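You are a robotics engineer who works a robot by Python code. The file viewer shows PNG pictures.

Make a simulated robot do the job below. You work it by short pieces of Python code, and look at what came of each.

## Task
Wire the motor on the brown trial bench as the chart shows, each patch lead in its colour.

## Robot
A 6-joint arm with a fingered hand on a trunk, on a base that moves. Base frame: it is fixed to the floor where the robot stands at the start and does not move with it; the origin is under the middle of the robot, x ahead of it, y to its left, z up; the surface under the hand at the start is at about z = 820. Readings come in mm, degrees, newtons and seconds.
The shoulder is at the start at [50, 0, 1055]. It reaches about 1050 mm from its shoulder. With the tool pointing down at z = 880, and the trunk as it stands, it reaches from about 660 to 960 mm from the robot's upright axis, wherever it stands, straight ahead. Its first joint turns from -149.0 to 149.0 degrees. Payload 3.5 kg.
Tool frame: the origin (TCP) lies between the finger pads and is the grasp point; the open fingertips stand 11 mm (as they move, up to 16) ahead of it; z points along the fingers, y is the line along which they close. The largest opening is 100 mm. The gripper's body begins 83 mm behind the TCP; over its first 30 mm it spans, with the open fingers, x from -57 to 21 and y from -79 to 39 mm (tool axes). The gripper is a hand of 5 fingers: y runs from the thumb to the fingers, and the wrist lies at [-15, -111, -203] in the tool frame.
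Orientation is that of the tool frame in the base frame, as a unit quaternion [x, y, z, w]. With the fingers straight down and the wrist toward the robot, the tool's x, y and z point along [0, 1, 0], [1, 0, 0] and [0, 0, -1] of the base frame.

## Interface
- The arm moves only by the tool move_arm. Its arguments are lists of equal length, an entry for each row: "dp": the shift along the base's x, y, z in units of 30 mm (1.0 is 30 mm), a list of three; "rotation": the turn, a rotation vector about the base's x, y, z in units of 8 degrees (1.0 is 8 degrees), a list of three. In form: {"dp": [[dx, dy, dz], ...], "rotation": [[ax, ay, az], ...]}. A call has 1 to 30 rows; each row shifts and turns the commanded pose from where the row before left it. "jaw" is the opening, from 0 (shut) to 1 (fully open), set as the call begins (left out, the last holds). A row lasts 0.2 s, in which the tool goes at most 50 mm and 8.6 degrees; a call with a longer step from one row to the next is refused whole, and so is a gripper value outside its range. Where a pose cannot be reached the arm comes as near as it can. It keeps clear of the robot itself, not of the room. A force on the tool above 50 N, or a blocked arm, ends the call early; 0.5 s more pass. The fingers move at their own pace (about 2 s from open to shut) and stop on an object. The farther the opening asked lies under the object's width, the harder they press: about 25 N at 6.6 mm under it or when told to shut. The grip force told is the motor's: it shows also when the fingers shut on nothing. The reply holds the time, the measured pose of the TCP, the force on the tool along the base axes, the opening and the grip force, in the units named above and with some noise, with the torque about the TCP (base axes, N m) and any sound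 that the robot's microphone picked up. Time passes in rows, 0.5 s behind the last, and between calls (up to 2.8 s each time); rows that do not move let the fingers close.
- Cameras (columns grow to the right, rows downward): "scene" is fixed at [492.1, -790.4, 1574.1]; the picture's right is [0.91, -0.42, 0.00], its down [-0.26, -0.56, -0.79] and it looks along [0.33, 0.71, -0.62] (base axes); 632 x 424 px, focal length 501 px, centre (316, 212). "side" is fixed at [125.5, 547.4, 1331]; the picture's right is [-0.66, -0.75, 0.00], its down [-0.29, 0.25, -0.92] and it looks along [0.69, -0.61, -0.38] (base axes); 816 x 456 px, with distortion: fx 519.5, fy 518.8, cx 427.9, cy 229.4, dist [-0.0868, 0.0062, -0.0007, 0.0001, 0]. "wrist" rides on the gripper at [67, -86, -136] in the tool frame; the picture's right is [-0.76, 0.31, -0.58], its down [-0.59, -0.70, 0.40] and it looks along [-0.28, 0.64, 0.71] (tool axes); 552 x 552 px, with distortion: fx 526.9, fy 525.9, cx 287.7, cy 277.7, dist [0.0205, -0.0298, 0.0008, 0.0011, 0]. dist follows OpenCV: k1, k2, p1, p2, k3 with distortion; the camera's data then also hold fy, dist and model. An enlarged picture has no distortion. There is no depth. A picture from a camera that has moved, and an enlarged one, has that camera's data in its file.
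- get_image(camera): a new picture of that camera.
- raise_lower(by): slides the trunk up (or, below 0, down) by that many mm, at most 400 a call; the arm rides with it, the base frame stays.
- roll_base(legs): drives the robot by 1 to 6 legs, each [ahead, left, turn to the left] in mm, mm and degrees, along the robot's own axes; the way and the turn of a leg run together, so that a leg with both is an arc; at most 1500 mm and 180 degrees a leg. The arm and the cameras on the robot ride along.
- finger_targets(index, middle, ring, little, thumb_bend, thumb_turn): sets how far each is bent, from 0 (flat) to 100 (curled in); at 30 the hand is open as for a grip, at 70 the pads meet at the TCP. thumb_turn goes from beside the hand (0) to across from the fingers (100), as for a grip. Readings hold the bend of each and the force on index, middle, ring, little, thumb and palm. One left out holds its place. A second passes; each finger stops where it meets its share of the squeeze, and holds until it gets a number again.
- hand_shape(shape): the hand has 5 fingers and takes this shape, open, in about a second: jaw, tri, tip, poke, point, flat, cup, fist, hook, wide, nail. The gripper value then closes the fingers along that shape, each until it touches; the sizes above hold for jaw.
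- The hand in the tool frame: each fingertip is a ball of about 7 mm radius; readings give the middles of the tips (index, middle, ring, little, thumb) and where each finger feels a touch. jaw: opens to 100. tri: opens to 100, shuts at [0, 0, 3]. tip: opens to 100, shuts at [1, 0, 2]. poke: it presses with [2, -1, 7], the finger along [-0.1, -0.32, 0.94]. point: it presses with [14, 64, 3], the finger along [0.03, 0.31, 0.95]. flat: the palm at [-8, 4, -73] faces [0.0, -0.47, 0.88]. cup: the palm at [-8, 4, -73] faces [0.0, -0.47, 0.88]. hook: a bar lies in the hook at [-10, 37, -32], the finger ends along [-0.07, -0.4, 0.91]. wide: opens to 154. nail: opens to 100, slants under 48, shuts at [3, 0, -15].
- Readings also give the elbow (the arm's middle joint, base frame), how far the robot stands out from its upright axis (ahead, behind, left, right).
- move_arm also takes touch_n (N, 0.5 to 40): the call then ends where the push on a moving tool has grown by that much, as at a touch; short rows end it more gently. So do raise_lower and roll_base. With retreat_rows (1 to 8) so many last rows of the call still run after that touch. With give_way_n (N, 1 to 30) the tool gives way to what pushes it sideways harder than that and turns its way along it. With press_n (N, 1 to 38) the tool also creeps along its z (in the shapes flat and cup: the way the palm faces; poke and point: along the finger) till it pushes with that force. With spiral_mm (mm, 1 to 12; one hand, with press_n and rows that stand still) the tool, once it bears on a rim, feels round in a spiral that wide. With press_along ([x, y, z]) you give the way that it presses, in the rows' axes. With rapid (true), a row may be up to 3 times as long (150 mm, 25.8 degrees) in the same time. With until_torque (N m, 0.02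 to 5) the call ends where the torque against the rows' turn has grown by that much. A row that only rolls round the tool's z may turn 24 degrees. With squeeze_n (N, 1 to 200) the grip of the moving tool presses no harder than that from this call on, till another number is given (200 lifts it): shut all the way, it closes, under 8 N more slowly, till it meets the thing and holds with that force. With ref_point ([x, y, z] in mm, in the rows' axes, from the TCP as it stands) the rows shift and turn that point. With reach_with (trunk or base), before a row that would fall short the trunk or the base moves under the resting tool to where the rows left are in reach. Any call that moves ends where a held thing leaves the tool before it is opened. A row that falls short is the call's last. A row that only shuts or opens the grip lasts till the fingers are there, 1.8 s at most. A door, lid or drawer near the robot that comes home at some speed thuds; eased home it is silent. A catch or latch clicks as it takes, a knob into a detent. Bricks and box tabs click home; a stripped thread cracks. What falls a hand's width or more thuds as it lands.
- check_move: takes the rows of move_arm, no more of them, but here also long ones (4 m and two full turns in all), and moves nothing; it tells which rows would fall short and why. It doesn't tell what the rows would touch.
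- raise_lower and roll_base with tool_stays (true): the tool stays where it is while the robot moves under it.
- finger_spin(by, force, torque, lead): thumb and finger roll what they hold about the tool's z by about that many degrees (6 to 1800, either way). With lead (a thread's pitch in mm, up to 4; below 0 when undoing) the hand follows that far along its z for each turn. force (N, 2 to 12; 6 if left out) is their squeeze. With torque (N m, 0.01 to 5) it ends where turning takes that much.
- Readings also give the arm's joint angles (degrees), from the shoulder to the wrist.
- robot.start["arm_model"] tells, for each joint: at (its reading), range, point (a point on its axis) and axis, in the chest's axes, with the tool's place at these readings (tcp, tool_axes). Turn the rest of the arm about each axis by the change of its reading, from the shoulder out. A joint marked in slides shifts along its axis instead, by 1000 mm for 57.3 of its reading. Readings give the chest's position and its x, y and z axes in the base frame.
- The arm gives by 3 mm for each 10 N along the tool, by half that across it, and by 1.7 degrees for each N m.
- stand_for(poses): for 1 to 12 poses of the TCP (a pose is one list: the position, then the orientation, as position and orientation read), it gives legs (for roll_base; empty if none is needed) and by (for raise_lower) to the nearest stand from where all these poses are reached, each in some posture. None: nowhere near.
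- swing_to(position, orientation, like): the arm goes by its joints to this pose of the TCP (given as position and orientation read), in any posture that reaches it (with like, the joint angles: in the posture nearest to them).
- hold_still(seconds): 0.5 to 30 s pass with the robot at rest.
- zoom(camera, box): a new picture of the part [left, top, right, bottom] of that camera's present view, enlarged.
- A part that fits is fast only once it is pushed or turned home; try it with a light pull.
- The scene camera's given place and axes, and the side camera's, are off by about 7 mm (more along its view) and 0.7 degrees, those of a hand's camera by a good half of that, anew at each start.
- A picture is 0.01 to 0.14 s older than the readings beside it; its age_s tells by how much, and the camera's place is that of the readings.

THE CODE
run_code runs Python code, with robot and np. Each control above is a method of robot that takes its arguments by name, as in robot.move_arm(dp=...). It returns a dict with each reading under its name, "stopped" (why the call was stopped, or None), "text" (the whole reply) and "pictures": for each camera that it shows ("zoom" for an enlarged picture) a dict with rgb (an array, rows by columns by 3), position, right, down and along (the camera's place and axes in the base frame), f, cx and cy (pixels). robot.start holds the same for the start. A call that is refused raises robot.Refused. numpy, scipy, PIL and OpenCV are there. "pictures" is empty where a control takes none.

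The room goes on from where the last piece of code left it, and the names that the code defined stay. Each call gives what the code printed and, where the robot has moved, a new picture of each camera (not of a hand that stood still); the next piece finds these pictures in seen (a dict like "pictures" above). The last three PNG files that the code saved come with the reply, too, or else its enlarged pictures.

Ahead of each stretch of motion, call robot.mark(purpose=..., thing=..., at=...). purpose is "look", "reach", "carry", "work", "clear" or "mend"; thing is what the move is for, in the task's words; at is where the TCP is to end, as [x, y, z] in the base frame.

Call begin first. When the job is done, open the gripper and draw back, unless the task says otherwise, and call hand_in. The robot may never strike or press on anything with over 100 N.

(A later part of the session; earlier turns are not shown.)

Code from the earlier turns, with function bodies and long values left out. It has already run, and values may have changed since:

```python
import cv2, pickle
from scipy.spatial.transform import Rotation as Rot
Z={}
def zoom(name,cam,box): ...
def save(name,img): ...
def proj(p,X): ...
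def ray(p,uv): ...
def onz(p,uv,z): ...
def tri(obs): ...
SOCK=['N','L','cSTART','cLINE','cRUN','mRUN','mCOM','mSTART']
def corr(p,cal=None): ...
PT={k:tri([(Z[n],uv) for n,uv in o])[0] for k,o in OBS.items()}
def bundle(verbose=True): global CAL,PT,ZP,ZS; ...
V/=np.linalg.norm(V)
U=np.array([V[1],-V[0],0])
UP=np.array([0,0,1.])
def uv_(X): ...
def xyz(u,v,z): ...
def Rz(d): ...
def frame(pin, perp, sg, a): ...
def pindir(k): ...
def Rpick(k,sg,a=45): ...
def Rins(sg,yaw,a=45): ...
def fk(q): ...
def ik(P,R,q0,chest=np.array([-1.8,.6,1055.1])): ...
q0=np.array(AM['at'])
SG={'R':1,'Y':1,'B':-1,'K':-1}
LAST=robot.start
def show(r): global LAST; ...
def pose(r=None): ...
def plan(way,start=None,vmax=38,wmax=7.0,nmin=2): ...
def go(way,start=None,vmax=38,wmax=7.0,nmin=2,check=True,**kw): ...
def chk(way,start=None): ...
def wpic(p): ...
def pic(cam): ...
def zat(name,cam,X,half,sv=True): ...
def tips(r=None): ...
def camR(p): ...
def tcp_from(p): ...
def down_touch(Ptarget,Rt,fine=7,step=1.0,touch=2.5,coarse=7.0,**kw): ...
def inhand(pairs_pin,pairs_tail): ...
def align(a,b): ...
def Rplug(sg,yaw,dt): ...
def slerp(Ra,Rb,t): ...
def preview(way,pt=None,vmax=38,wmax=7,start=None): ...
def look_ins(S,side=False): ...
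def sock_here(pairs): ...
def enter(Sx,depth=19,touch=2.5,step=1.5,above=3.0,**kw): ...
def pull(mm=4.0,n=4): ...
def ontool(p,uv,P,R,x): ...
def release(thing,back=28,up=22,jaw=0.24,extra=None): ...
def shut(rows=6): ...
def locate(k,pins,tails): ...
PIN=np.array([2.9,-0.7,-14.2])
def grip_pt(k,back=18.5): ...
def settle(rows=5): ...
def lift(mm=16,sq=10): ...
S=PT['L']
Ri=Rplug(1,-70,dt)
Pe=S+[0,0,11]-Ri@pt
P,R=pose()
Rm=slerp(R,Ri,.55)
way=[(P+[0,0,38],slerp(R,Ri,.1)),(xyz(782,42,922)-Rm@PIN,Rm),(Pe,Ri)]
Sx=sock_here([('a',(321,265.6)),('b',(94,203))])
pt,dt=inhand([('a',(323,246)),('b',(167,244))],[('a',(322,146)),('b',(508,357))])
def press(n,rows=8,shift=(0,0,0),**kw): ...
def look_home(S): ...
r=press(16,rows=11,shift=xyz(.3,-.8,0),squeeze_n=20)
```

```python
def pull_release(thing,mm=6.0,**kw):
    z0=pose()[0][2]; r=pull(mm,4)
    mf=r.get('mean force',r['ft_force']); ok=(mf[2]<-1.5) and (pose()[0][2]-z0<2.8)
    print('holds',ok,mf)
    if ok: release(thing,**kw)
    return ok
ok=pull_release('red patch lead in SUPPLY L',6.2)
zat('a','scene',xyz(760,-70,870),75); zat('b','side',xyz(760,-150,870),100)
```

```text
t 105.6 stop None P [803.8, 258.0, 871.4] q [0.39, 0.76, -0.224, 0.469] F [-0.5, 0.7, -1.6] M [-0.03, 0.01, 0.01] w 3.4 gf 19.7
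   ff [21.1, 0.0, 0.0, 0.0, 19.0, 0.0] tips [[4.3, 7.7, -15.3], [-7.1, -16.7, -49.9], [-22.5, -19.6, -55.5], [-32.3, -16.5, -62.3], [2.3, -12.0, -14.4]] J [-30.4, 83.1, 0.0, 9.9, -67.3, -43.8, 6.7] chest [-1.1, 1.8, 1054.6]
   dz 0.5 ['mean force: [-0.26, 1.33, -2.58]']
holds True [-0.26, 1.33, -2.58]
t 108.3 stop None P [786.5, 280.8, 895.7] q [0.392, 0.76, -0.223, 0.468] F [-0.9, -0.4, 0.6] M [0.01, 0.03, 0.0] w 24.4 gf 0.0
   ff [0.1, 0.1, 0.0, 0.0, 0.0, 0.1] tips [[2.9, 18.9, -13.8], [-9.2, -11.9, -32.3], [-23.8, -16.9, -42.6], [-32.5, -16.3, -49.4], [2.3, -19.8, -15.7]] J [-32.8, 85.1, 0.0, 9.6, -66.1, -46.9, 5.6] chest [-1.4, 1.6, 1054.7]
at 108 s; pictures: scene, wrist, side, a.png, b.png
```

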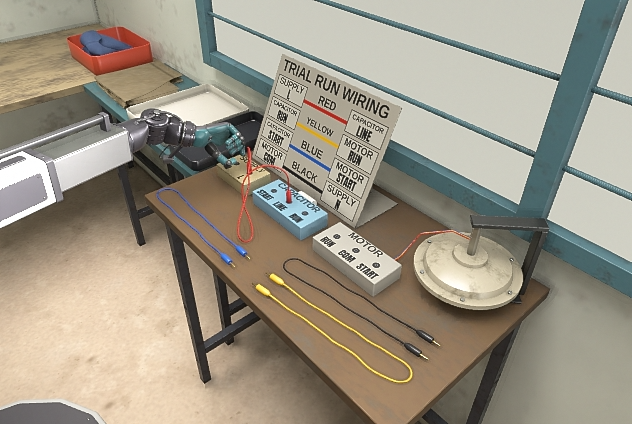

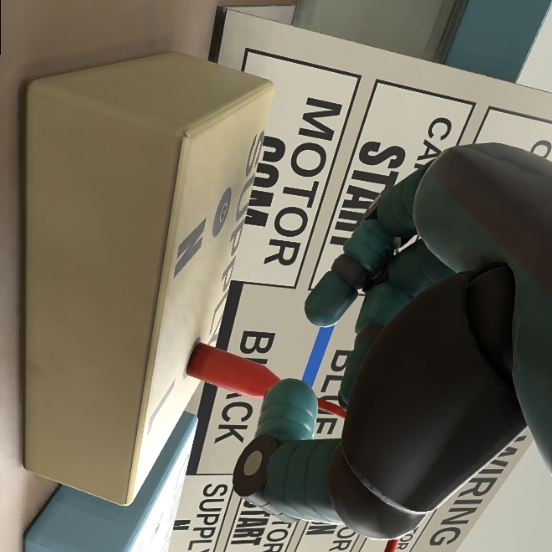

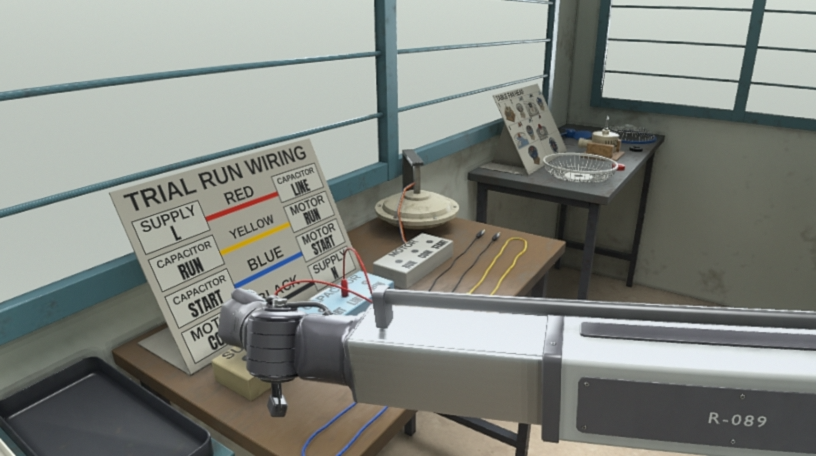

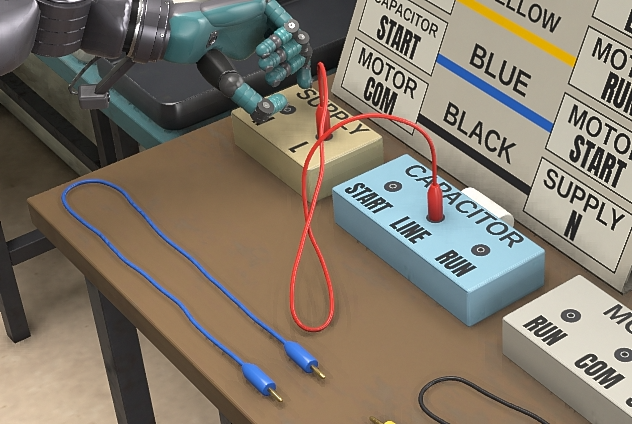

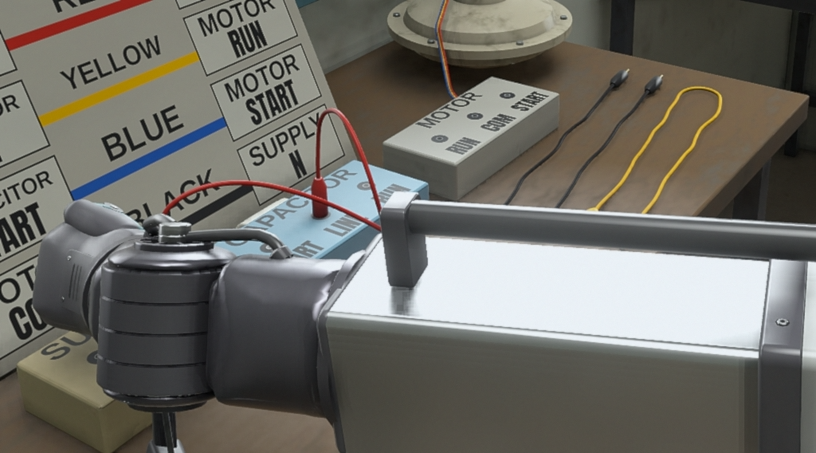

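```python
q=np.array(LAST['joint angles'])
for dz in (0,80):
    ch=np.array([-1,1,1055.+dz]); print('trunk',dz)
    qq=q.copy()
    for k,s,yaw in [('B2','cSTART',-15),('Y2','mRUN',-60),('Y1','cRUN',5),('K1','mCOM',55),('K1','N',-15),('B1','mSTART',50)]:
        sg=SG[k[0]]; a=31 if sg>0 else 50
        R=Rpick(k,sg,a); qq=ik(grip_pt(k)-R@PIN,R,q0,ch); R2=Rins(sg,yaw,a); q2=ik(PT[s]+[0,0,15]-R2@PIN,R2,qq,ch)
        print(k,qq.round(),s,q2.round(),'turn',np.degrees(Rot.from_matrix(R2@R.T).magnitude()).round())
Xg=xyz(655,-175,827); zat('a','scene',Xg,32)
print(proj(corr(Z['a']),[PT[k] for k in('B1p','B1t','B2p','B2t')]))
```

```text
trunk 0
B2 [-13.  79.  -0.   0. -56. -44.   9.] cSTART [-23.  86.   0.  12. -52. -73. 136.] turn 129.0
Y2 [ 24.  83.   0.  10.  47. -80. -44.] mRUN [  3.  84.  -0.  10.   0. -18. -71.] turn 92.0
Y1 [ 21.  84.  -0.  11.  47. -78. -42.] cRUN [   9.   85.   -0.   14.   66.  -71. -157.] turn 118.0
K1 [ 20.  83.   0.  17.  -7. -24. -55.] mCOM [ 16.  86.   0.  15.  40. -49.  -0.] turn 97.0
K1 [ 20.  83.   0.  17.  -7. -24. -55.] N [-36.  86.   0.  15. -52. -83. 144.] turn 133.0
B1 [-14.  80.  -0.   2. -56. -44.   8.] mSTART [ 19.  87.  -0.  16.  39. -47.   2.] turn 97.0
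trunk 80
B2 [-13.  70.  -0.   1. -65. -39.  21.] cSTART [-23.  80.  -0.  13. -53. -69. 141.] turn 129.0
Y2 [ 24.  77.  -0.  10.  48. -75. -49.] mRUN [  3.  77.  -0.  11.   1. -12. -71.] turn 92.0
Y1 [ 21.  77.  -0.  12.  48. -74. -48.] cRUN [   9.   78.    0.   14.   68.  -68. -163.] turn 118.0
K1 [ 20.  77.  -0.  18.  -9. -19. -53.] mCOM [ 16.  80.   0.  15.  44. -44.  -6.] turn 97.0
K1 [ 20.  77.  -0.  18.  -9. -19. -53.] N [-36.  80.  -0.  15. -53. -80. 149.] turn 133.0
B1 [-14.  71.  -0.   3. -64. -40.  19.] mSTART [ 19.  81.   0.  17.  43. -43.  -4.] turn 97.0
[[404.46 234.19]
 [313.66 153.45]
 [304.89 288.68]
 [214.66 204.72]]
at 108 s; pictures: a.png
```

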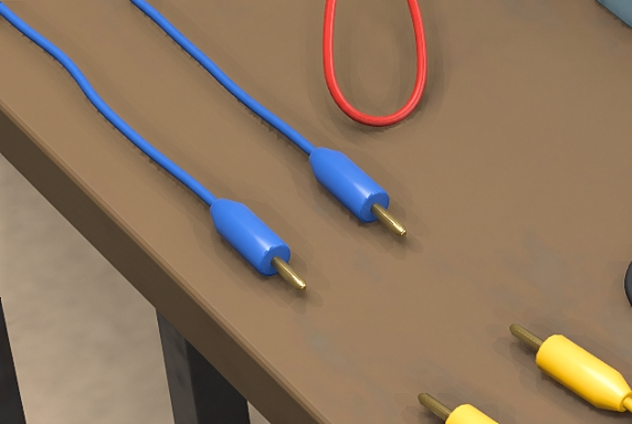

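```python
G=grip_pt('B2'); Rg=Rpick('B2',-1,50)
Pt=np.array([G[0],G[1],839.0])-1.5*Rg[:,1]-Rg@PIN
robot.mark(purpose='reach',thing='blue patch lead, nearer plug',at=Pt.tolist())
P,R=pose(); st=(P+[0,0,60],R)
way=[(xyz(715,45,945)-slerp(R,Rg,.45)@PIN,slerp(R,Rg,.45)),(xyz(640,-90,905)-Rg@PIN,Rg),(Pt+[0,0,26],Rg),(Pt,Rg)]
r=show(robot.raise_lower(by=60))
preview(way,vmax=32,wmax=6)
r=go(way,vmax=32,wmax=6,jaw=0.21)
print([uv_(t) for t in tips()],uv_(G))
zat('a','scene',G+[0,0,10],30); zat('b','wrist',G,110); zat('c','side',G+[0,0,10],40)
for n in 'ab': print(proj(corr(Z[n]),[PT['B2p'],PT['B2t']]))
```

```text
t 109.6 stop None P [786.1, 279.4, 954.3] q [0.392, 0.76, -0.223, 0.468] F [-0.1, 0.1, 0.9] M [0.02, 0.01, 0.0] w 24.4 gf 0.0
   ff [0.1, 0.1, 0.1, 0.1, 0.0, 0.0] tips [[2.9, 18.9, -13.8], [-9.2, -11.9, -32.3], [-23.8, -16.9, -42.6], [-32.5, -16.3, -49.4], [2.3, -19.8, -15.7]] J [-32.8, 85.3, 0.0, 9.6, -66.0, -46.9, 5.4] chest [-0.6, 0.5, 1112.9]
0 pinch [817.  63. 958.] pin  cam [691. 164. 956.] wrist [ 658.  174. 1059.] little [ 841.   83. 1019.] [-33.  85.   9. -66. -48.   6.]
2 pinch [760.  62. 953.] pin  cam [641. 171. 957.] wrist [ 610.  179. 1061.] little [ 786.   77. 1014.] [-35.  85.   7. -65. -53.   9.]
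4 pinch [713.  43. 944.] pin  cam [603. 161. 956.] wrist [ 574.  167. 1061.] little [ 741.   54. 1006.] [-35.  85.   4. -63. -57.  12.]
6 pinch [681.   1. 932.] pin  cam [582. 127. 953.] wrist [ 555.  129. 1058.] little [710.   5. 994.] [-32.  84.   3. -61. -58.  14.]
8 pinch [652. -57. 916.] pin  cam [563.  76. 944.] wrist [ 538.   75. 1050.] little [682. -58. 977.] [-26.  83.   1. -58. -56.  14.]
10 pinch [ 635. -117.  896.] pin  cam [548.  17. 925.] wrist [ 523.   15. 1031.] little [ 665. -118.  957.] [-20.  80.   0. -58. -50.  12.]
12 pinch [ 630. -169.  867.] pin  cam [543. -35. 896.] wrist [ 518.  -37. 1002.] little [ 660. -171.  928.] [-13.  77.   0. -59. -43.  12.]
14 pinch [ 630. -169.  839.] pin  cam [543. -36. 868.] wrist [518. -37. 974.] little [ 660. -171.  900.] [-13.  74.   1. -62. -41.  16.]
every row is in reach
t 112.9 stop None P [656.5, 3.2, 832.8] q [0.542, 0.727, -0.25, 0.34] F [0.4, -1.0, -0.9] M [-0.02, 0.0, -0.01] w 19.9 gf 0.1
   ff [0.1, 0.0, 0.0, 0.0, 0.1, 0.0] tips [[3.3, 18.2, -13.8], [-9.5, -11.4, -33.8], [-23.8, -16.7, -41.2], [-32.5, -16.3, -49.4], [2.3, -17.8, -14.8]] J [-13.5, 73.7, 0.0, 0.7, -61.6, -41.0, 16.2] chest [-1.0, 0.5, 1112.6]
   rows 15 err [0.38 1.87 0.71] [ 0.17 -0.25 -0.  ]
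[array([ 649.32, -167.46,  839.25]), array([ 619.54, -160.66,  861.78]), array([ 614.2 , -164.25,  877.45]), array([ 614.53, -163.58,  889.39]), array([ 613.31, -167.65,  840.48])] [ 631.06 -169.24  827.71]
[[382.56 294.54]
 [286.32 204.98]]
[[290.18 411.69]
 [265.34 185.57]]
at 113 s; pictures: scene, wrist, side, a.png, b.png, c.png
```

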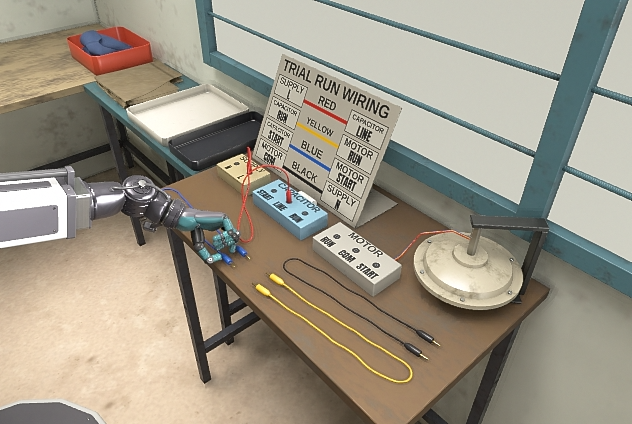

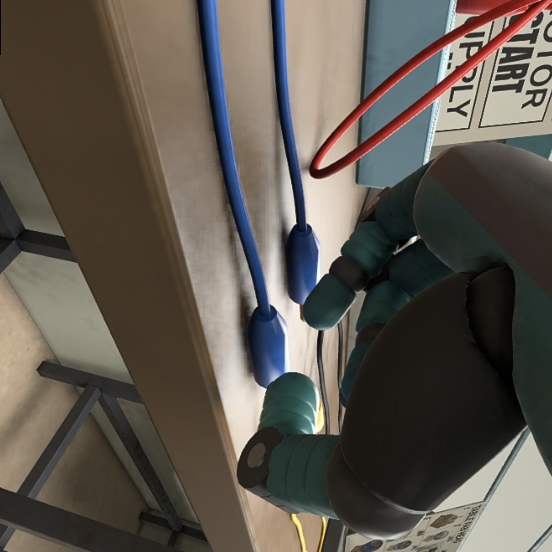

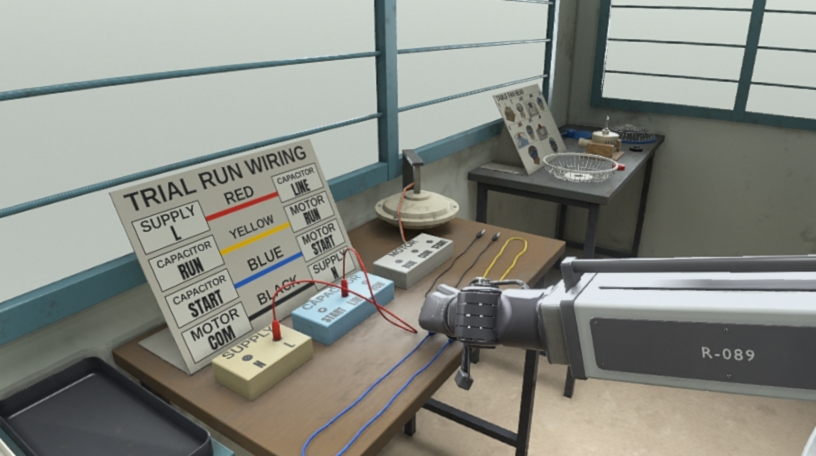

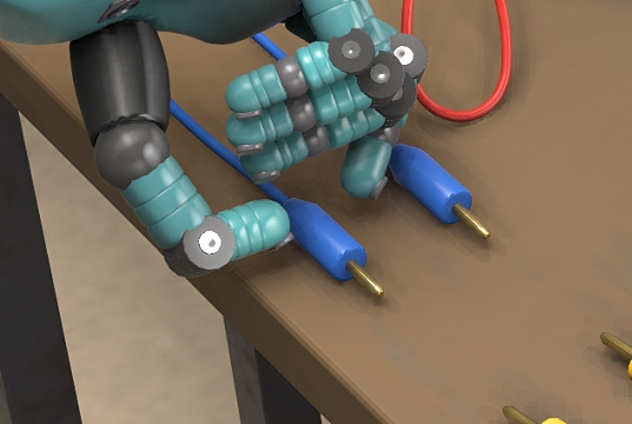

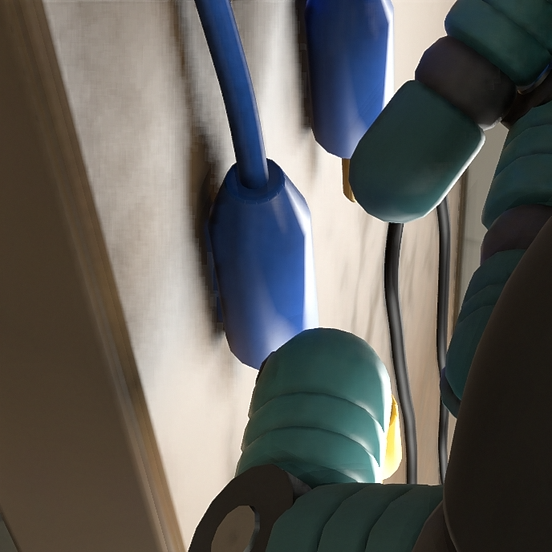

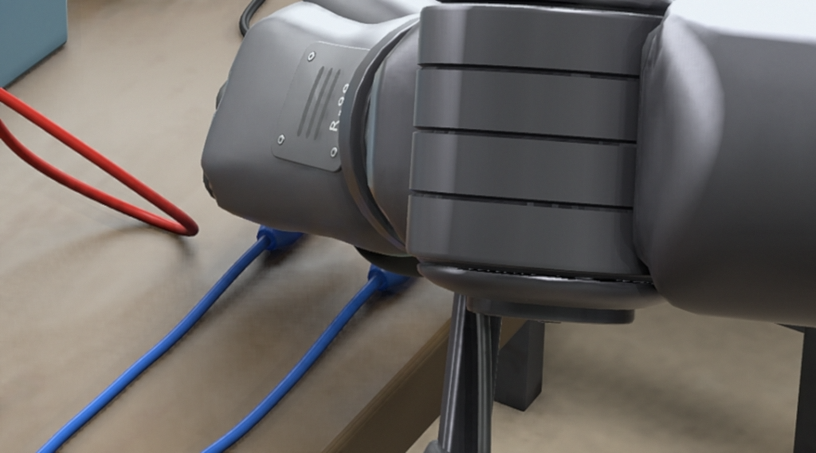

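```python
for n,a,b in [('thumb',(266,224),(325,392)),('index',(364,175),(398,175)),('tail',(286,205),(255,180))]:
    X,e=tri([(corr(Z['a']),a),(corr(Z['b']),b)]); print(n,uv_(X),np.array(e))
print(uv_(PT['B2t']))
def settle(shift=(0,0,0),drop=5,rows=6):
    dp=np.zeros((rows,3)); dp[:2]=(np.array(shift)-drop*UP)/2
    r=show(robot.move_arm(dp=(dp/30).tolist(),rotation=[[0,0,0]]*rows,press_n=3,press_along=[0,0,-1])); print(r.get('touch'),[uv_(t) for t in tips()[[0,4]]]); return r
r=settle(xyz(-1,-1.5,0),drop=6)
if tips()[[0,4],2].mean()<830.6:
    r=shut()
zat('a','scene',G+[0,0,10],25); zat('b','wrist',G,110)
```

```text
thumb [ 615.18 -165.99  839.57] [0.26 0.26]
index [ 650.25 -166.9   839.22] [0.62 0.62]
tail [ 631.04 -149.94  826.67] [0.29 0.29]
[ 630.9  -150.74  827.71]
t 114.3 stop None P [656.5, 2.0, 822.8] q [0.542, 0.727, -0.25, 0.34] F [-0.3, 0.0, 0.4] M [0.01, -0.01, -0.03] w 19.9 gf 0.0
   ff [0.0, 0.0, 0.1, 0.0, 0.0, 0.1] tips [[3.3, 18.2, -13.8], [-9.5, -11.4, -33.8], [-23.8, -16.7, -41.2], [-32.5, -16.3, -49.4], [2.3, -17.8, -14.8]] J [-13.3, 72.6, 0.0, 0.8, -62.6, -40.3, 17.5] chest [-1.0, 0.5, 1112.5]
None [array([ 648.98, -168.61,  829.25]), array([ 612.98, -168.8 ,  830.48])]
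t 117.1 stop None P [655.0, 2.4, 820.7] q [0.541, 0.727, -0.251, 0.34] F [1.3, 1.1, 3.2] M [0.07, 0.0, 0.01] w 7.3 gf 4.7
   ff [6.3, 0.1, 0.0, 0.0, 5.7, 0.0] tips [[4.1, 10.8, -14.7], [-7.6, -15.2, -45.6], [-22.4, -18.9, -52.9], [-31.3, -17.8, -61.4], [1.3, -11.8, -14.9]] J [-13.4, 72.4, 0.0, 0.8, -62.7, -40.2, 17.8] chest [-1.2, 0.5, 1112.6]
[[5.4, 5.9, -13.7], None, None, None, [3.4, -5.4, -14.2]] [array([ 640.25, -166.65,  827.04]), array([ 617.66, -168.51,  829.25])]
at 117 s; pictures: scene, wrist, side, a.png, b.png
```

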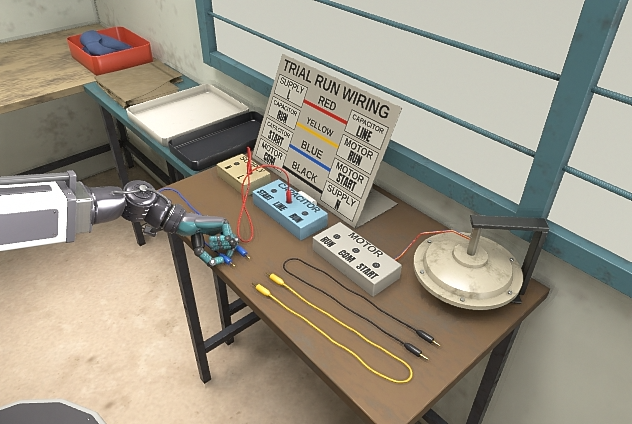

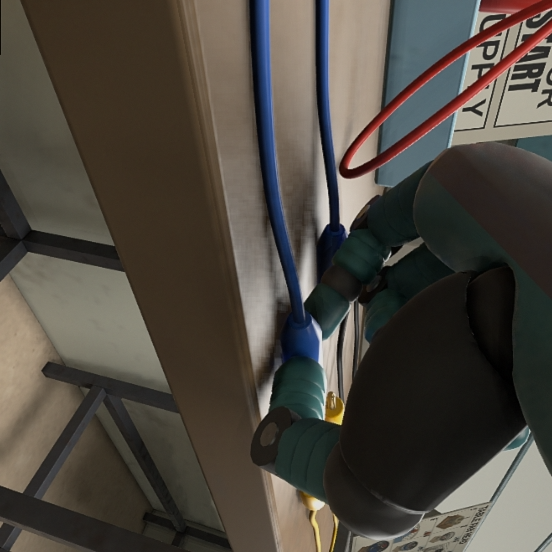

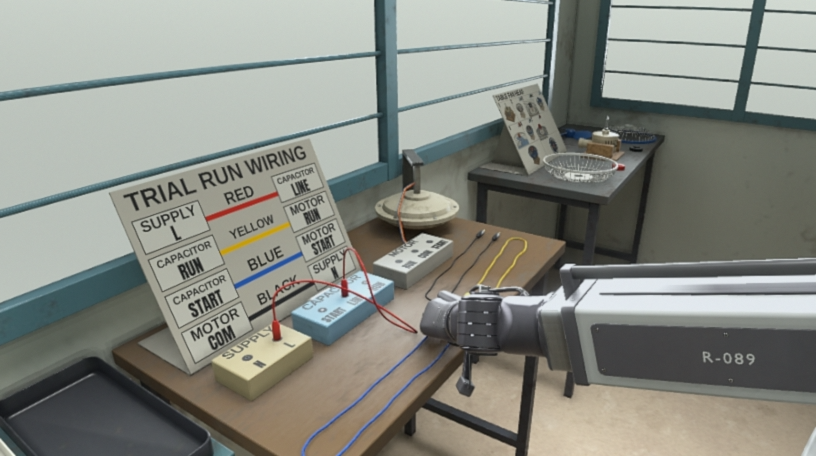

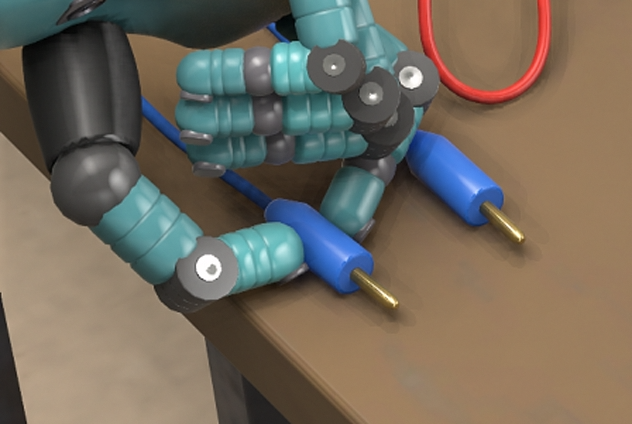

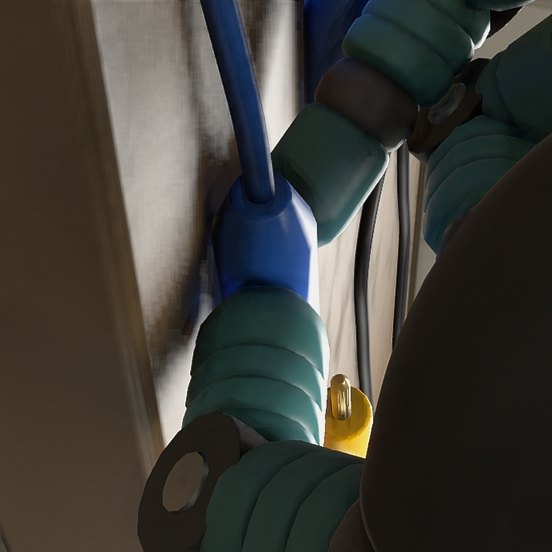

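```python
robot.mark(purpose='carry',thing='blue patch lead to CAPACITOR START',at=(PT['cSTART']+[0,0,40]).tolist())
r=lift()
C=tips()[[0,4]].mean(0); zat('a','scene',C,22); zat('b','wrist',C,90); zat('c','side',xyz(770,-60,890),60)
```

```text
t 118.2 stop None P [655.9, 1.7, 837.0] q [0.541, 0.728, -0.252, 0.339] F [-0.1, -0.7, 0.4] M [-0.01, 0.04, -0.01] w 5.7 gf 9.7
   ff [8.6, 0.1, 0.1, 0.0, 8.2, 0.0] tips [[4.8, 10.3, -16.4], [-8.5, -15.3, -49.1], [-22.9, -18.5, -54.5], [-32.3, -18.5, -61.8], [3.4, -11.4, -14.7]] J [-13.3, 74.2, 0.0, 0.5, -60.8, -41.0, 15.2] chest [-1.0, 0.4, 1112.5]
[[4.9, 4.5, -13.3], None, None, None, [5.5, -6.9, -13.2]]
at 118 s; pictures: scene, wrist, side, a.png, b.png, c.png
```

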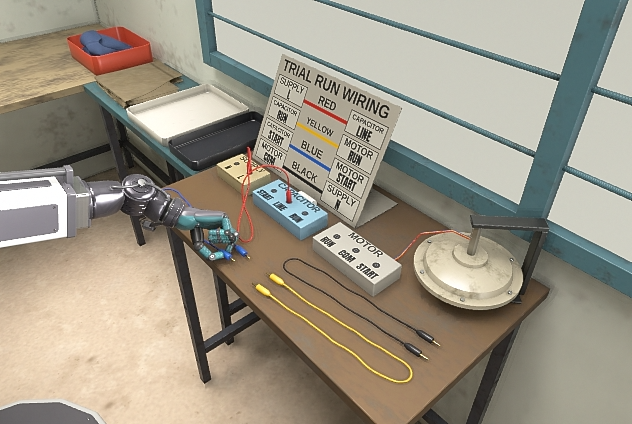

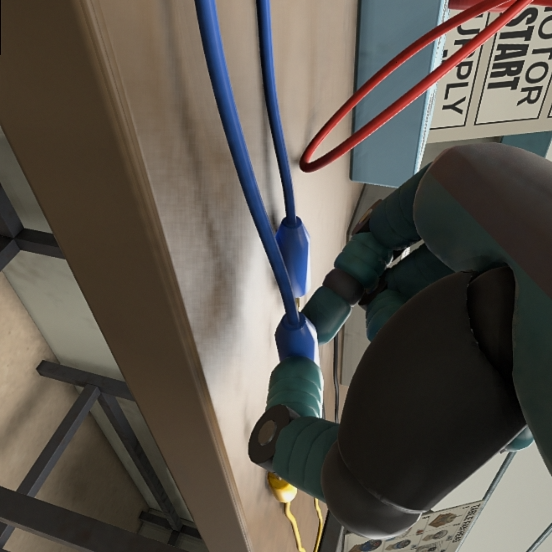

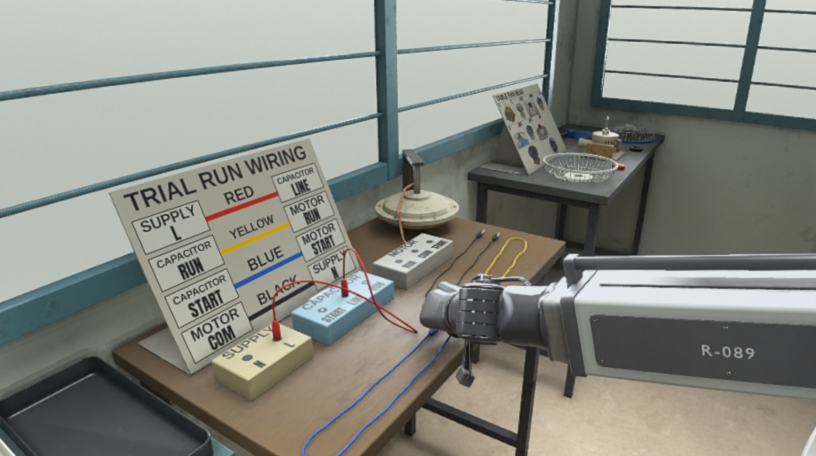

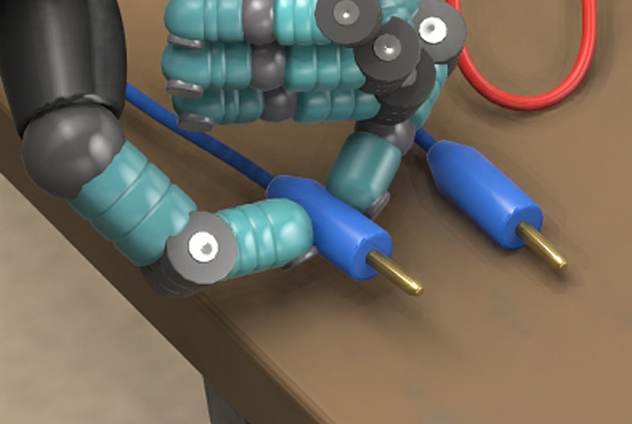

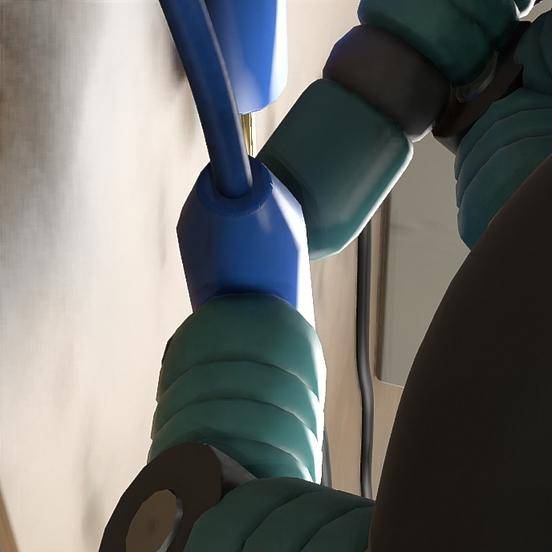

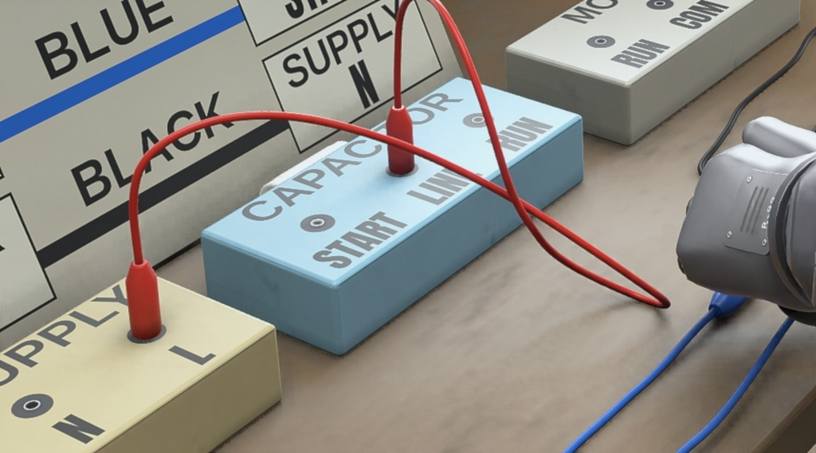

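```python
P,R=pose()
Tl,e=tri([(corr(Z['a']),(273,188)),(corr(Z['b']),(235,188))]); print('tail',uv_(Tl),e,(Tl-P)@R)
def on_sphere(p,uv,C,L,near):
    q=corr(p); d=ray(q,uv); o=q['position']-C; b=o@d; disc=b*b-(o@o-L*L)
    if disc<0: return q['position']-d*b
    c=[q['position']+d*(-b+s*np.sqrt(disc)) for s in(1,-1)]; return min(c,key=lambda x:np.linalg.norm(x-near))
Cm=P+R@((np.array(r['touch'][0])+np.array(r['touch'][4]))/2)
X=on_sphere(Z['a'],(422,292),Tl,51.7,Tl+52*pindir('B2')); print('pin',uv_(X),(X-P)@R,'contact mid',uv_(Cm),(Cm-P)@R)
pt=(X-P)@R; dt=(X-Tl)@R/51.7; print(pt,dt,np.degrees(np.arctan2(dt[2],-dt[0])))
def cmask(img,col):
    h=cv2.cvtColor(np.ascontiguousarray(img),cv2.COLOR_RGB2HSV); H,S_,Vv=[h[...,i].astype(int) for i in range(3)]
    if col=='r': return ((H<5)|(H>172))&(S_>150)&(Vv>70)
    if col=='y': return (H>19)&(H<30)&(S_>170)&(Vv>130)
    if col=='b': return (H>105)&(H<120)&(S_>150)&(Vv>70)
def carve(views,col,lo,hi,step=2.5):
    g=np.stack(np.meshgrid(*[np.arange(a,b,step) for a,b in zip(lo,hi)],indexing='ij'),-1).reshape(-1,3)
    X=g[:,:1]*U+g[:,1:2]*V+g[:,2:]*UP; ok=np.ones(len(X),bool)
    for p in views:
        m=cmask(p['rgb'],col); uv=proj(corr(p),X[ok]).round().astype(int); ins=(uv[:,0]>=0)&(uv[:,1]>=0)&(uv[:,0]<m.shape[1])&(uv[:,1]<m.shape[0])
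        k=np.zeros(len(uv),bool); k[ins]=m[uv[ins,1],uv[ins,0]]; ok[np.where(ok)[0][~k]]=False
    return g[ok]
zat('d','scene',xyz(770,-60,890),60,sv=False); zat('e','side',xyz(770,-60,900),65,sv=False)
RED=carve([Z['d'],Z['e']],'r',(660,-200,820),(860,60,980))
def plot(sets,name='map',extra=[]):
    im=np.full((520,1500,3),255,np.uint8)
    for pts,c in sets:
        for u,v,z in pts:
            cv2.circle(im,(int(200-v),int(500-(u-550))),1,c,-1); cv2.circle(im,(int(950+(u-550)),int(500-(z-800)*1.5)),1,c,-1)
    for k in SOCK:
        u,v,z=uv_(PT[k]); cv2.circle(im,(int(200-v),int(500-(u-550))),6,(0,0,0),1)
    for v0,v1 in[(127,1),(-37,-224),(-268,-454)]: cv2.rectangle(im,(200-v0,500-(879-550)),(200-v1,500-(797-550)),(90,90,90),1)
    cv2.rectangle(im,(950+247,500-int(61*1.5)),(950+329,500-int(21*1.5)),(90,90,90),1); cv2.line(im,(1009,468),(1450,468),(90,90,90),1)
    save(name,im)
plot([(RED,(220,0,0))])
for u0 in range(680,850,15):
    s=RED[(RED[:,0]>=u0)&(RED[:,0]<u0+3)]; 
    if len(s): print(u0,sorted({(int(a[1]//8*8),int(a[2]//8*8)) for a in s}))
```

```text
tail [ 627.78 -151.34  840.95] [np.float64(0.28755917050877217), np.float64(0.28755917050872376)] [ 16.45  -2.2  -25.7 ]
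pin [ 634.08 -202.65  841.76] [-17.23   3.61  13.09] contact mid [ 628.94 -168.1   841.55] [  5.2   -1.2  -13.25]
[-17.23   3.61  13.09] [-0.65  0.11  0.75] 49.03293300229202
695 [(-152, 824), (-128, 840), (-128, 848), (-120, 840)]
710 [(-152, 824), (-152, 832), (-120, 864), (-112, 848), (-112, 856), (-112, 864)]
725 [(-144, 832), (-144, 840), (-136, 832), (-136, 848), (-128, 856), (-104, 864), (-104, 872), (-104, 880)]
740 [(-96, 888), (-96, 896), (-88, 896), (-88, 904), (-88, 912), (-88, 920), (-88, 928), (-80, 904)]
755 [(-96, 928), (-96, 936), (-96, 944), (-96, 952), (-88, 904), (-72, 912), (-72, 920)]
770 [(-104, 960), (-96, 960), (-72, 920), (-72, 928), (-72, 936), (-64, 920), (-64, 928), (-56, 920)]
785 [(-80, 944), (-64, 928), (-56, 928), (-48, 936)]
800 [(-96, 952), (-96, 960), (-56, 928), (-40, 936), (-40, 944), (-32, 944)]
815 [(-168, 888), (-168, 896), (-168, 904), (-160, 896), (-160, 904), (-160, 912), (-160, 920), (-128, 960), (-120, 960), (-112, 960), (-16, 944), (-16, 952), (-8, 952)]
830 [(-144, 864), (-136, 864), (-136, 872), (-136, 944), (-136, 952), (-128, 944), (-56, 920), (8, 944), (16, 944)]
845 [(-136, 864), (-136, 872), (-136, 880), (-128, 872), (-128, 880), (-120, 880), (-64, 920), (-56, 920), (16, 872), (24, 856), (24, 864), (24, 872), (24, 880), (24, 904), (32, 856), (32, 864), (32, 872), (32, 880), (32, 888)]
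at 118 s; pictures: map.png
```

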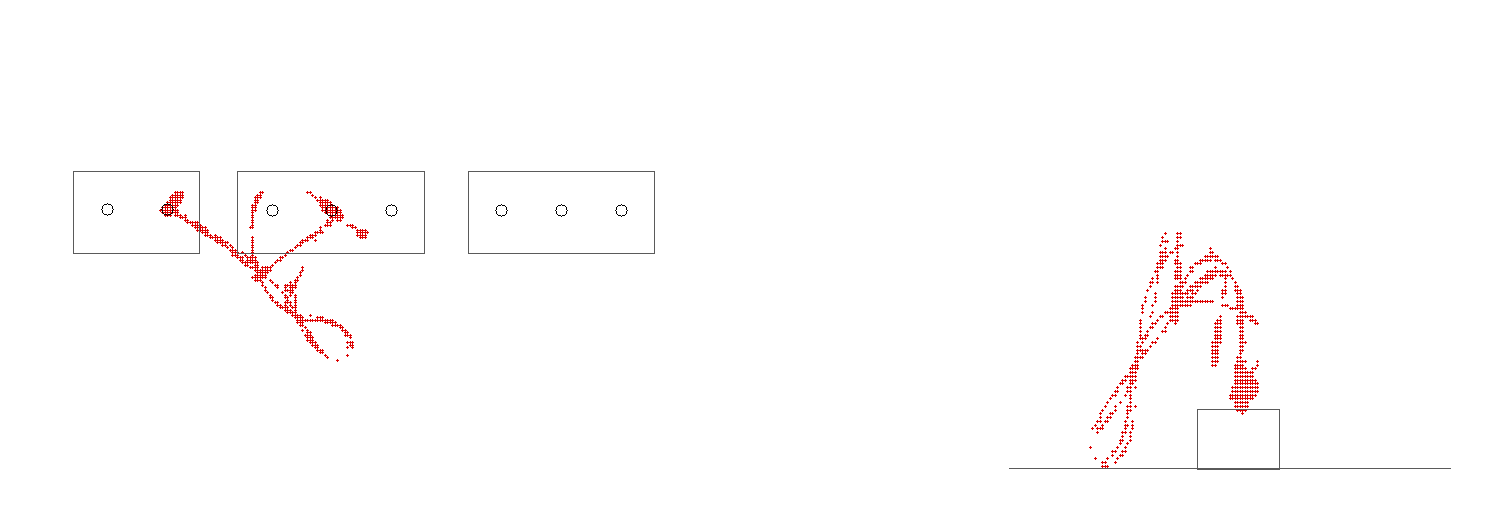

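```python
S=PT['cSTART']; Ri=Rplug(-1,-8,dt); Pe=S+[0,0,14]-Ri@pt
P,R=pose()
def wp(u,v,z,Rw): return (xyz(u,v,z)-Rw@PIN,Rw)
way=[wp(640,-160,915,slerp(R,Ri,.18)),wp(745,-110,1000,slerp(R,Ri,.62)),wp(858,-72,985,Ri),wp(856,-72,935,Ri),(Pe,Ri)]
preview(way,pt,vmax=28,wmax=7)
print(len(plan(way,None,28,7)[0]),[uv_(Pe+Ri@np.array(a)).round() for a in[(-27,28,-35),(-42,22,-44),(5,46,-37),(3,-35,-21),(0,-55,-75),(-57,20,-100)]])
```

```text
0 pinch [ 630. -168.  850.] pin [ 634. -202.  847.] cam [545. -34. 880.] wrist [518. -37. 986.] little [ 659. -172.  912.] [-13.  75.   0. -60. -42.  16.]
2 pinch [ 634. -165.  885.] pin [ 634. -199.  880.] cam [561. -25. 921.] wrist [ 523.  -35. 1023.] little [ 656. -178.  949.] [-14.  79.   0. -57. -46.  22.]
4 pinch [ 641. -159.  918.] pin [ 638. -192.  908.] cam [583. -15. 963.] wrist [ 531.  -31. 1058.] little [ 653. -182.  982.] [-14.  84.   0. -54. -50.  30.]
6 pinch [ 656. -150.  945.] pin [ 650. -181.  930.] cam [ 611.   -5. 1001.] wrist [ 545.  -24. 1086.] little [ 657. -181. 1006.] [-15.  87.   1. -52. -54.  39.]
8 pinch [ 679. -139.  969.] pin [ 671. -167.  950.] cam [ 646.    4. 1038.] wrist [ 568.  -15. 1112.] little [ 668. -176. 1025.] [-16.  90.   2. -51. -58.  50.]
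10 pinch [ 706. -127.  988.] pin [ 698. -151.  965.] cam [ 682.   11. 1071.] wrist [ 594.   -5. 1132.] little [ 683. -168. 1037.] [-17.  92.   4. -49. -62.  61.]
12 pinch [ 734. -115.  999.] pin [ 726. -134.  972.] cam [ 717.   15. 1095.] wrist [ 621.    5. 1143.] little [ 700. -158. 1039.] [-18.  93.   5. -48. -65.  72.]
14 pinch [ 762. -103. 1000.] pin [ 755. -119.  970.] cam [ 750.   14. 1110.] wrist [ 647.   14. 1145.] little [ 717. -145. 1030.] [-19.  93.   7. -47. -66.  86.]
16 pinch [799. -91. 998.] pin [ 795. -100.  965.] cam [ 788.   10. 1124.] wrist [ 681.   24. 1143.] little [ 744. -127. 1014.] [-20.  93.   9. -46. -68. 102.]
18 pinch [835. -79. 994.] pin [835. -83. 960.] cam [ 819.    5. 1131.] wrist [ 714.   34. 1137.] little [ 773. -108.  996.] [-20.  92.  11. -44. -68. 117.]
20 pinch [856. -73. 988.] pin [859. -74. 954.] cam [ 835.    2. 1130.] wrist [ 734.   41. 1130.] little [792. -95. 982.] [-21.  91.  12. -43. -68. 127.]
22 pinch [857. -72. 955.] pin [860. -73. 921.] cam [ 836.    1. 1097.] wrist [ 734.   41. 1097.] little [793. -93. 948.] [-21.  89.  12. -44. -66. 129.]
24 pinch [843. -71. 914.] pin [846. -72. 880.] cam [ 822.    2. 1057.] wrist [ 720.   42. 1057.] little [778. -93. 908.] [-21.  85.  11. -45. -63. 132.]
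25 pinch [837. -71. 909.] pin [840. -72. 875.] cam [ 816.    2. 1052.] wrist [ 715.   42. 1051.] little [773. -93. 903.] [-21.  85.  11. -45. -63. 133.]
every row is in reach
26 [array([798., -94., 902.]), array([781., -85., 900.]), array([ 817., -117.,  922.]), array([838., -37., 918.]), array([803., -17., 959.]), array([734., -80., 932.])]
at 118 s; pictures: scene, wrist, side
```

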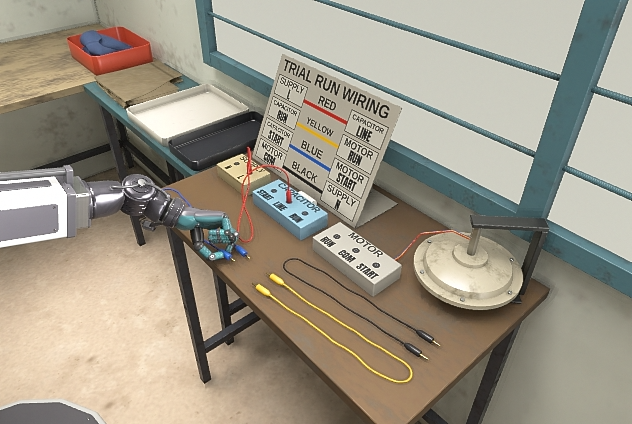

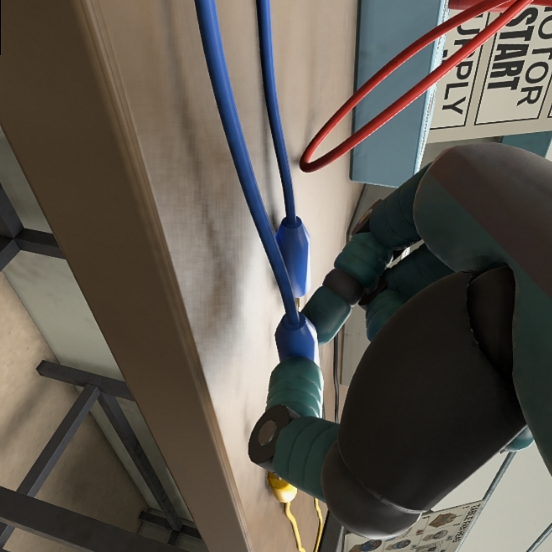

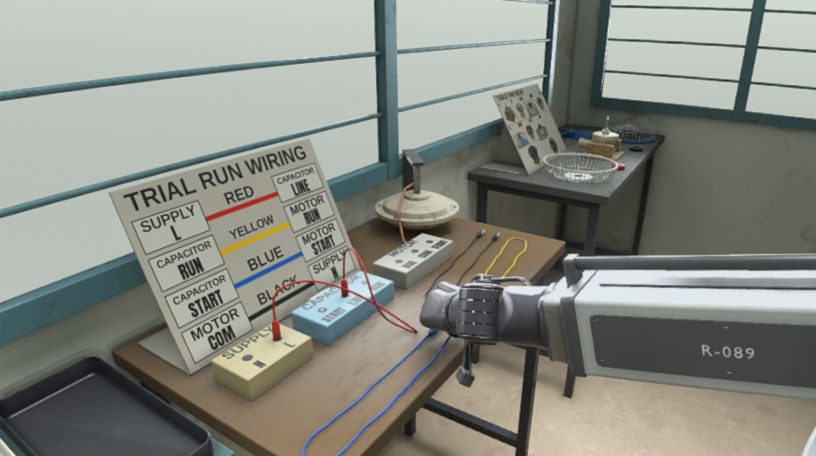

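```python
way=[wp(640,-160,915,slerp(R,Ri,.18)),wp(745,-105,1008,slerp(R,Ri,.62)),wp(858,-70,992,Ri),wp(856,-70,945,Ri),(Pe+xyz(5,0,6),Ri)]
r=go(way,vmax=28,wmax=7); print(r.get('touch'))
def look3(S,h=28):
    zat('a','scene',S+[0,0,h],30); zat('b','wrist',S+[0,0,h],110); zat('c','side',S+[0,0,h],32)
    P,R=pose()
    for n in 'abc': print(n,'sock,pin,tail',proj(corr(Z[n]),[S,P+R@pt,P+R@(pt-52*dt)]).round(1).tolist())
look3(S,35)
```

```text
t 123.8 stop None P [836.3, 170.0, 901.2] q [0.933, 0.048, 0.347, -0.078] F [0.8, 0.5, -0.6] M [0.03, 0.05, 0.02] w 5.6 gf 10.0
   ff [10.9, 0.1, 0.1, 0.0, 10.6, 0.0] tips [[4.8, 10.3, -16.4], [-8.5, -15.3, -49.1], [-22.6, -20.6, -54.4], [-31.9, -18.3, -62.4], [3.4, -11.4, -14.7]] J [-20.9, 85.2, 0.0, 11.3, -45.2, -63.2, 132.2] chest [-0.6, 0.8, 1112.5]
   rows 26 err [ 0.6   1.32 -1.16] [ 0.03 -0.3   0.07]
[[4.3, 4.9, -13.7], None, None, None, [4.1, -6.2, -13.7]]
a sock,pin,tail [[320.6, 294.6], [330.1, 242.9], [323.0, 117.3]]
b sock,pin,tail [[287.7, 376.8], [239.7, 328.8], [208.3, 140.1]]
c sock,pin,tail [[422.0, 347.9], [394.9, 276.9], [378.7, 89.1]]
at 124 s; pictures: scene, wrist, side, a.png, b.png, c.png
```

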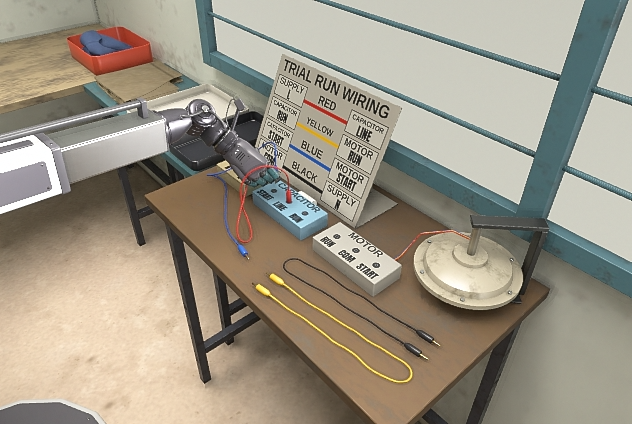

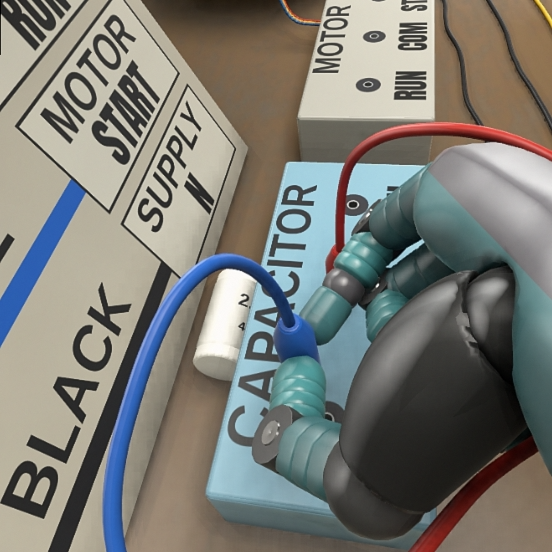

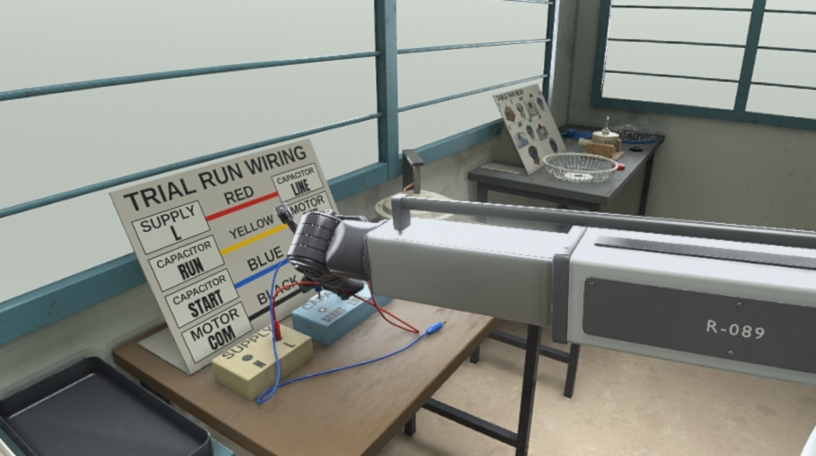

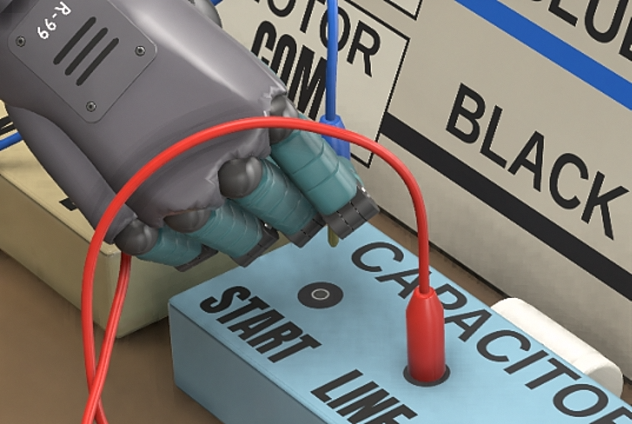

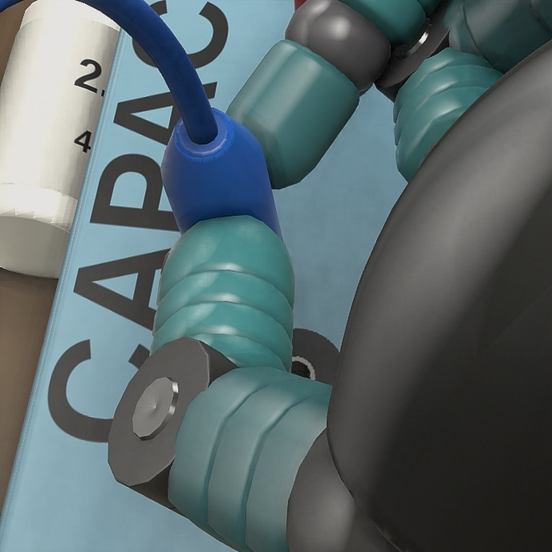

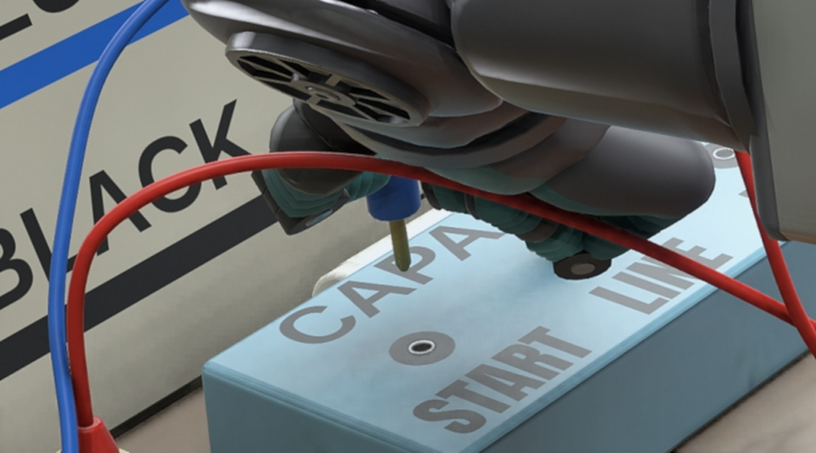

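```python
Sx=sock_here([('a',(320.6,294.6)),('c',(422,348))]); print(uv_(S))
pt,dt=inhand([('a',(333,247)),('c',(404,271))],[('a',(330,118)),('b',(200,135))])
P,R=pose(); print('face',proj(corr(Z['c']),P+R@(pt-18*dt)))
for a,b in [((196,266),(583,272))]:
    X,e=tri([(corr(Z['a']),a),(corr(Z['c']),b)]); print('little PIP underside',uv_(X),e,(X-P)@R)
```

```text
socket [839.97 -72.01 860.87] [0.01 0.01]
[840.   -72.04 860.9 ]
pin [845.32 -73.71 880.01] [0.27 0.27] tail [847.35 -72.1  931.11] [0.4 0.4] len 51.2 dir uvz [-0.04 -0.03 -1.  ] | tool pin [-17.1    6.38  12.41] dir [-0.68  0.15  0.72]
face [[395.33 208.14]]
little PIP underside [787.33 -74.25 897.93] [np.float64(0.3122721143011751), np.float64(0.31227211430116003)] [-47.84  12.82 -39.54]
at 124 s; pictures: none, as the robot has not moved
```

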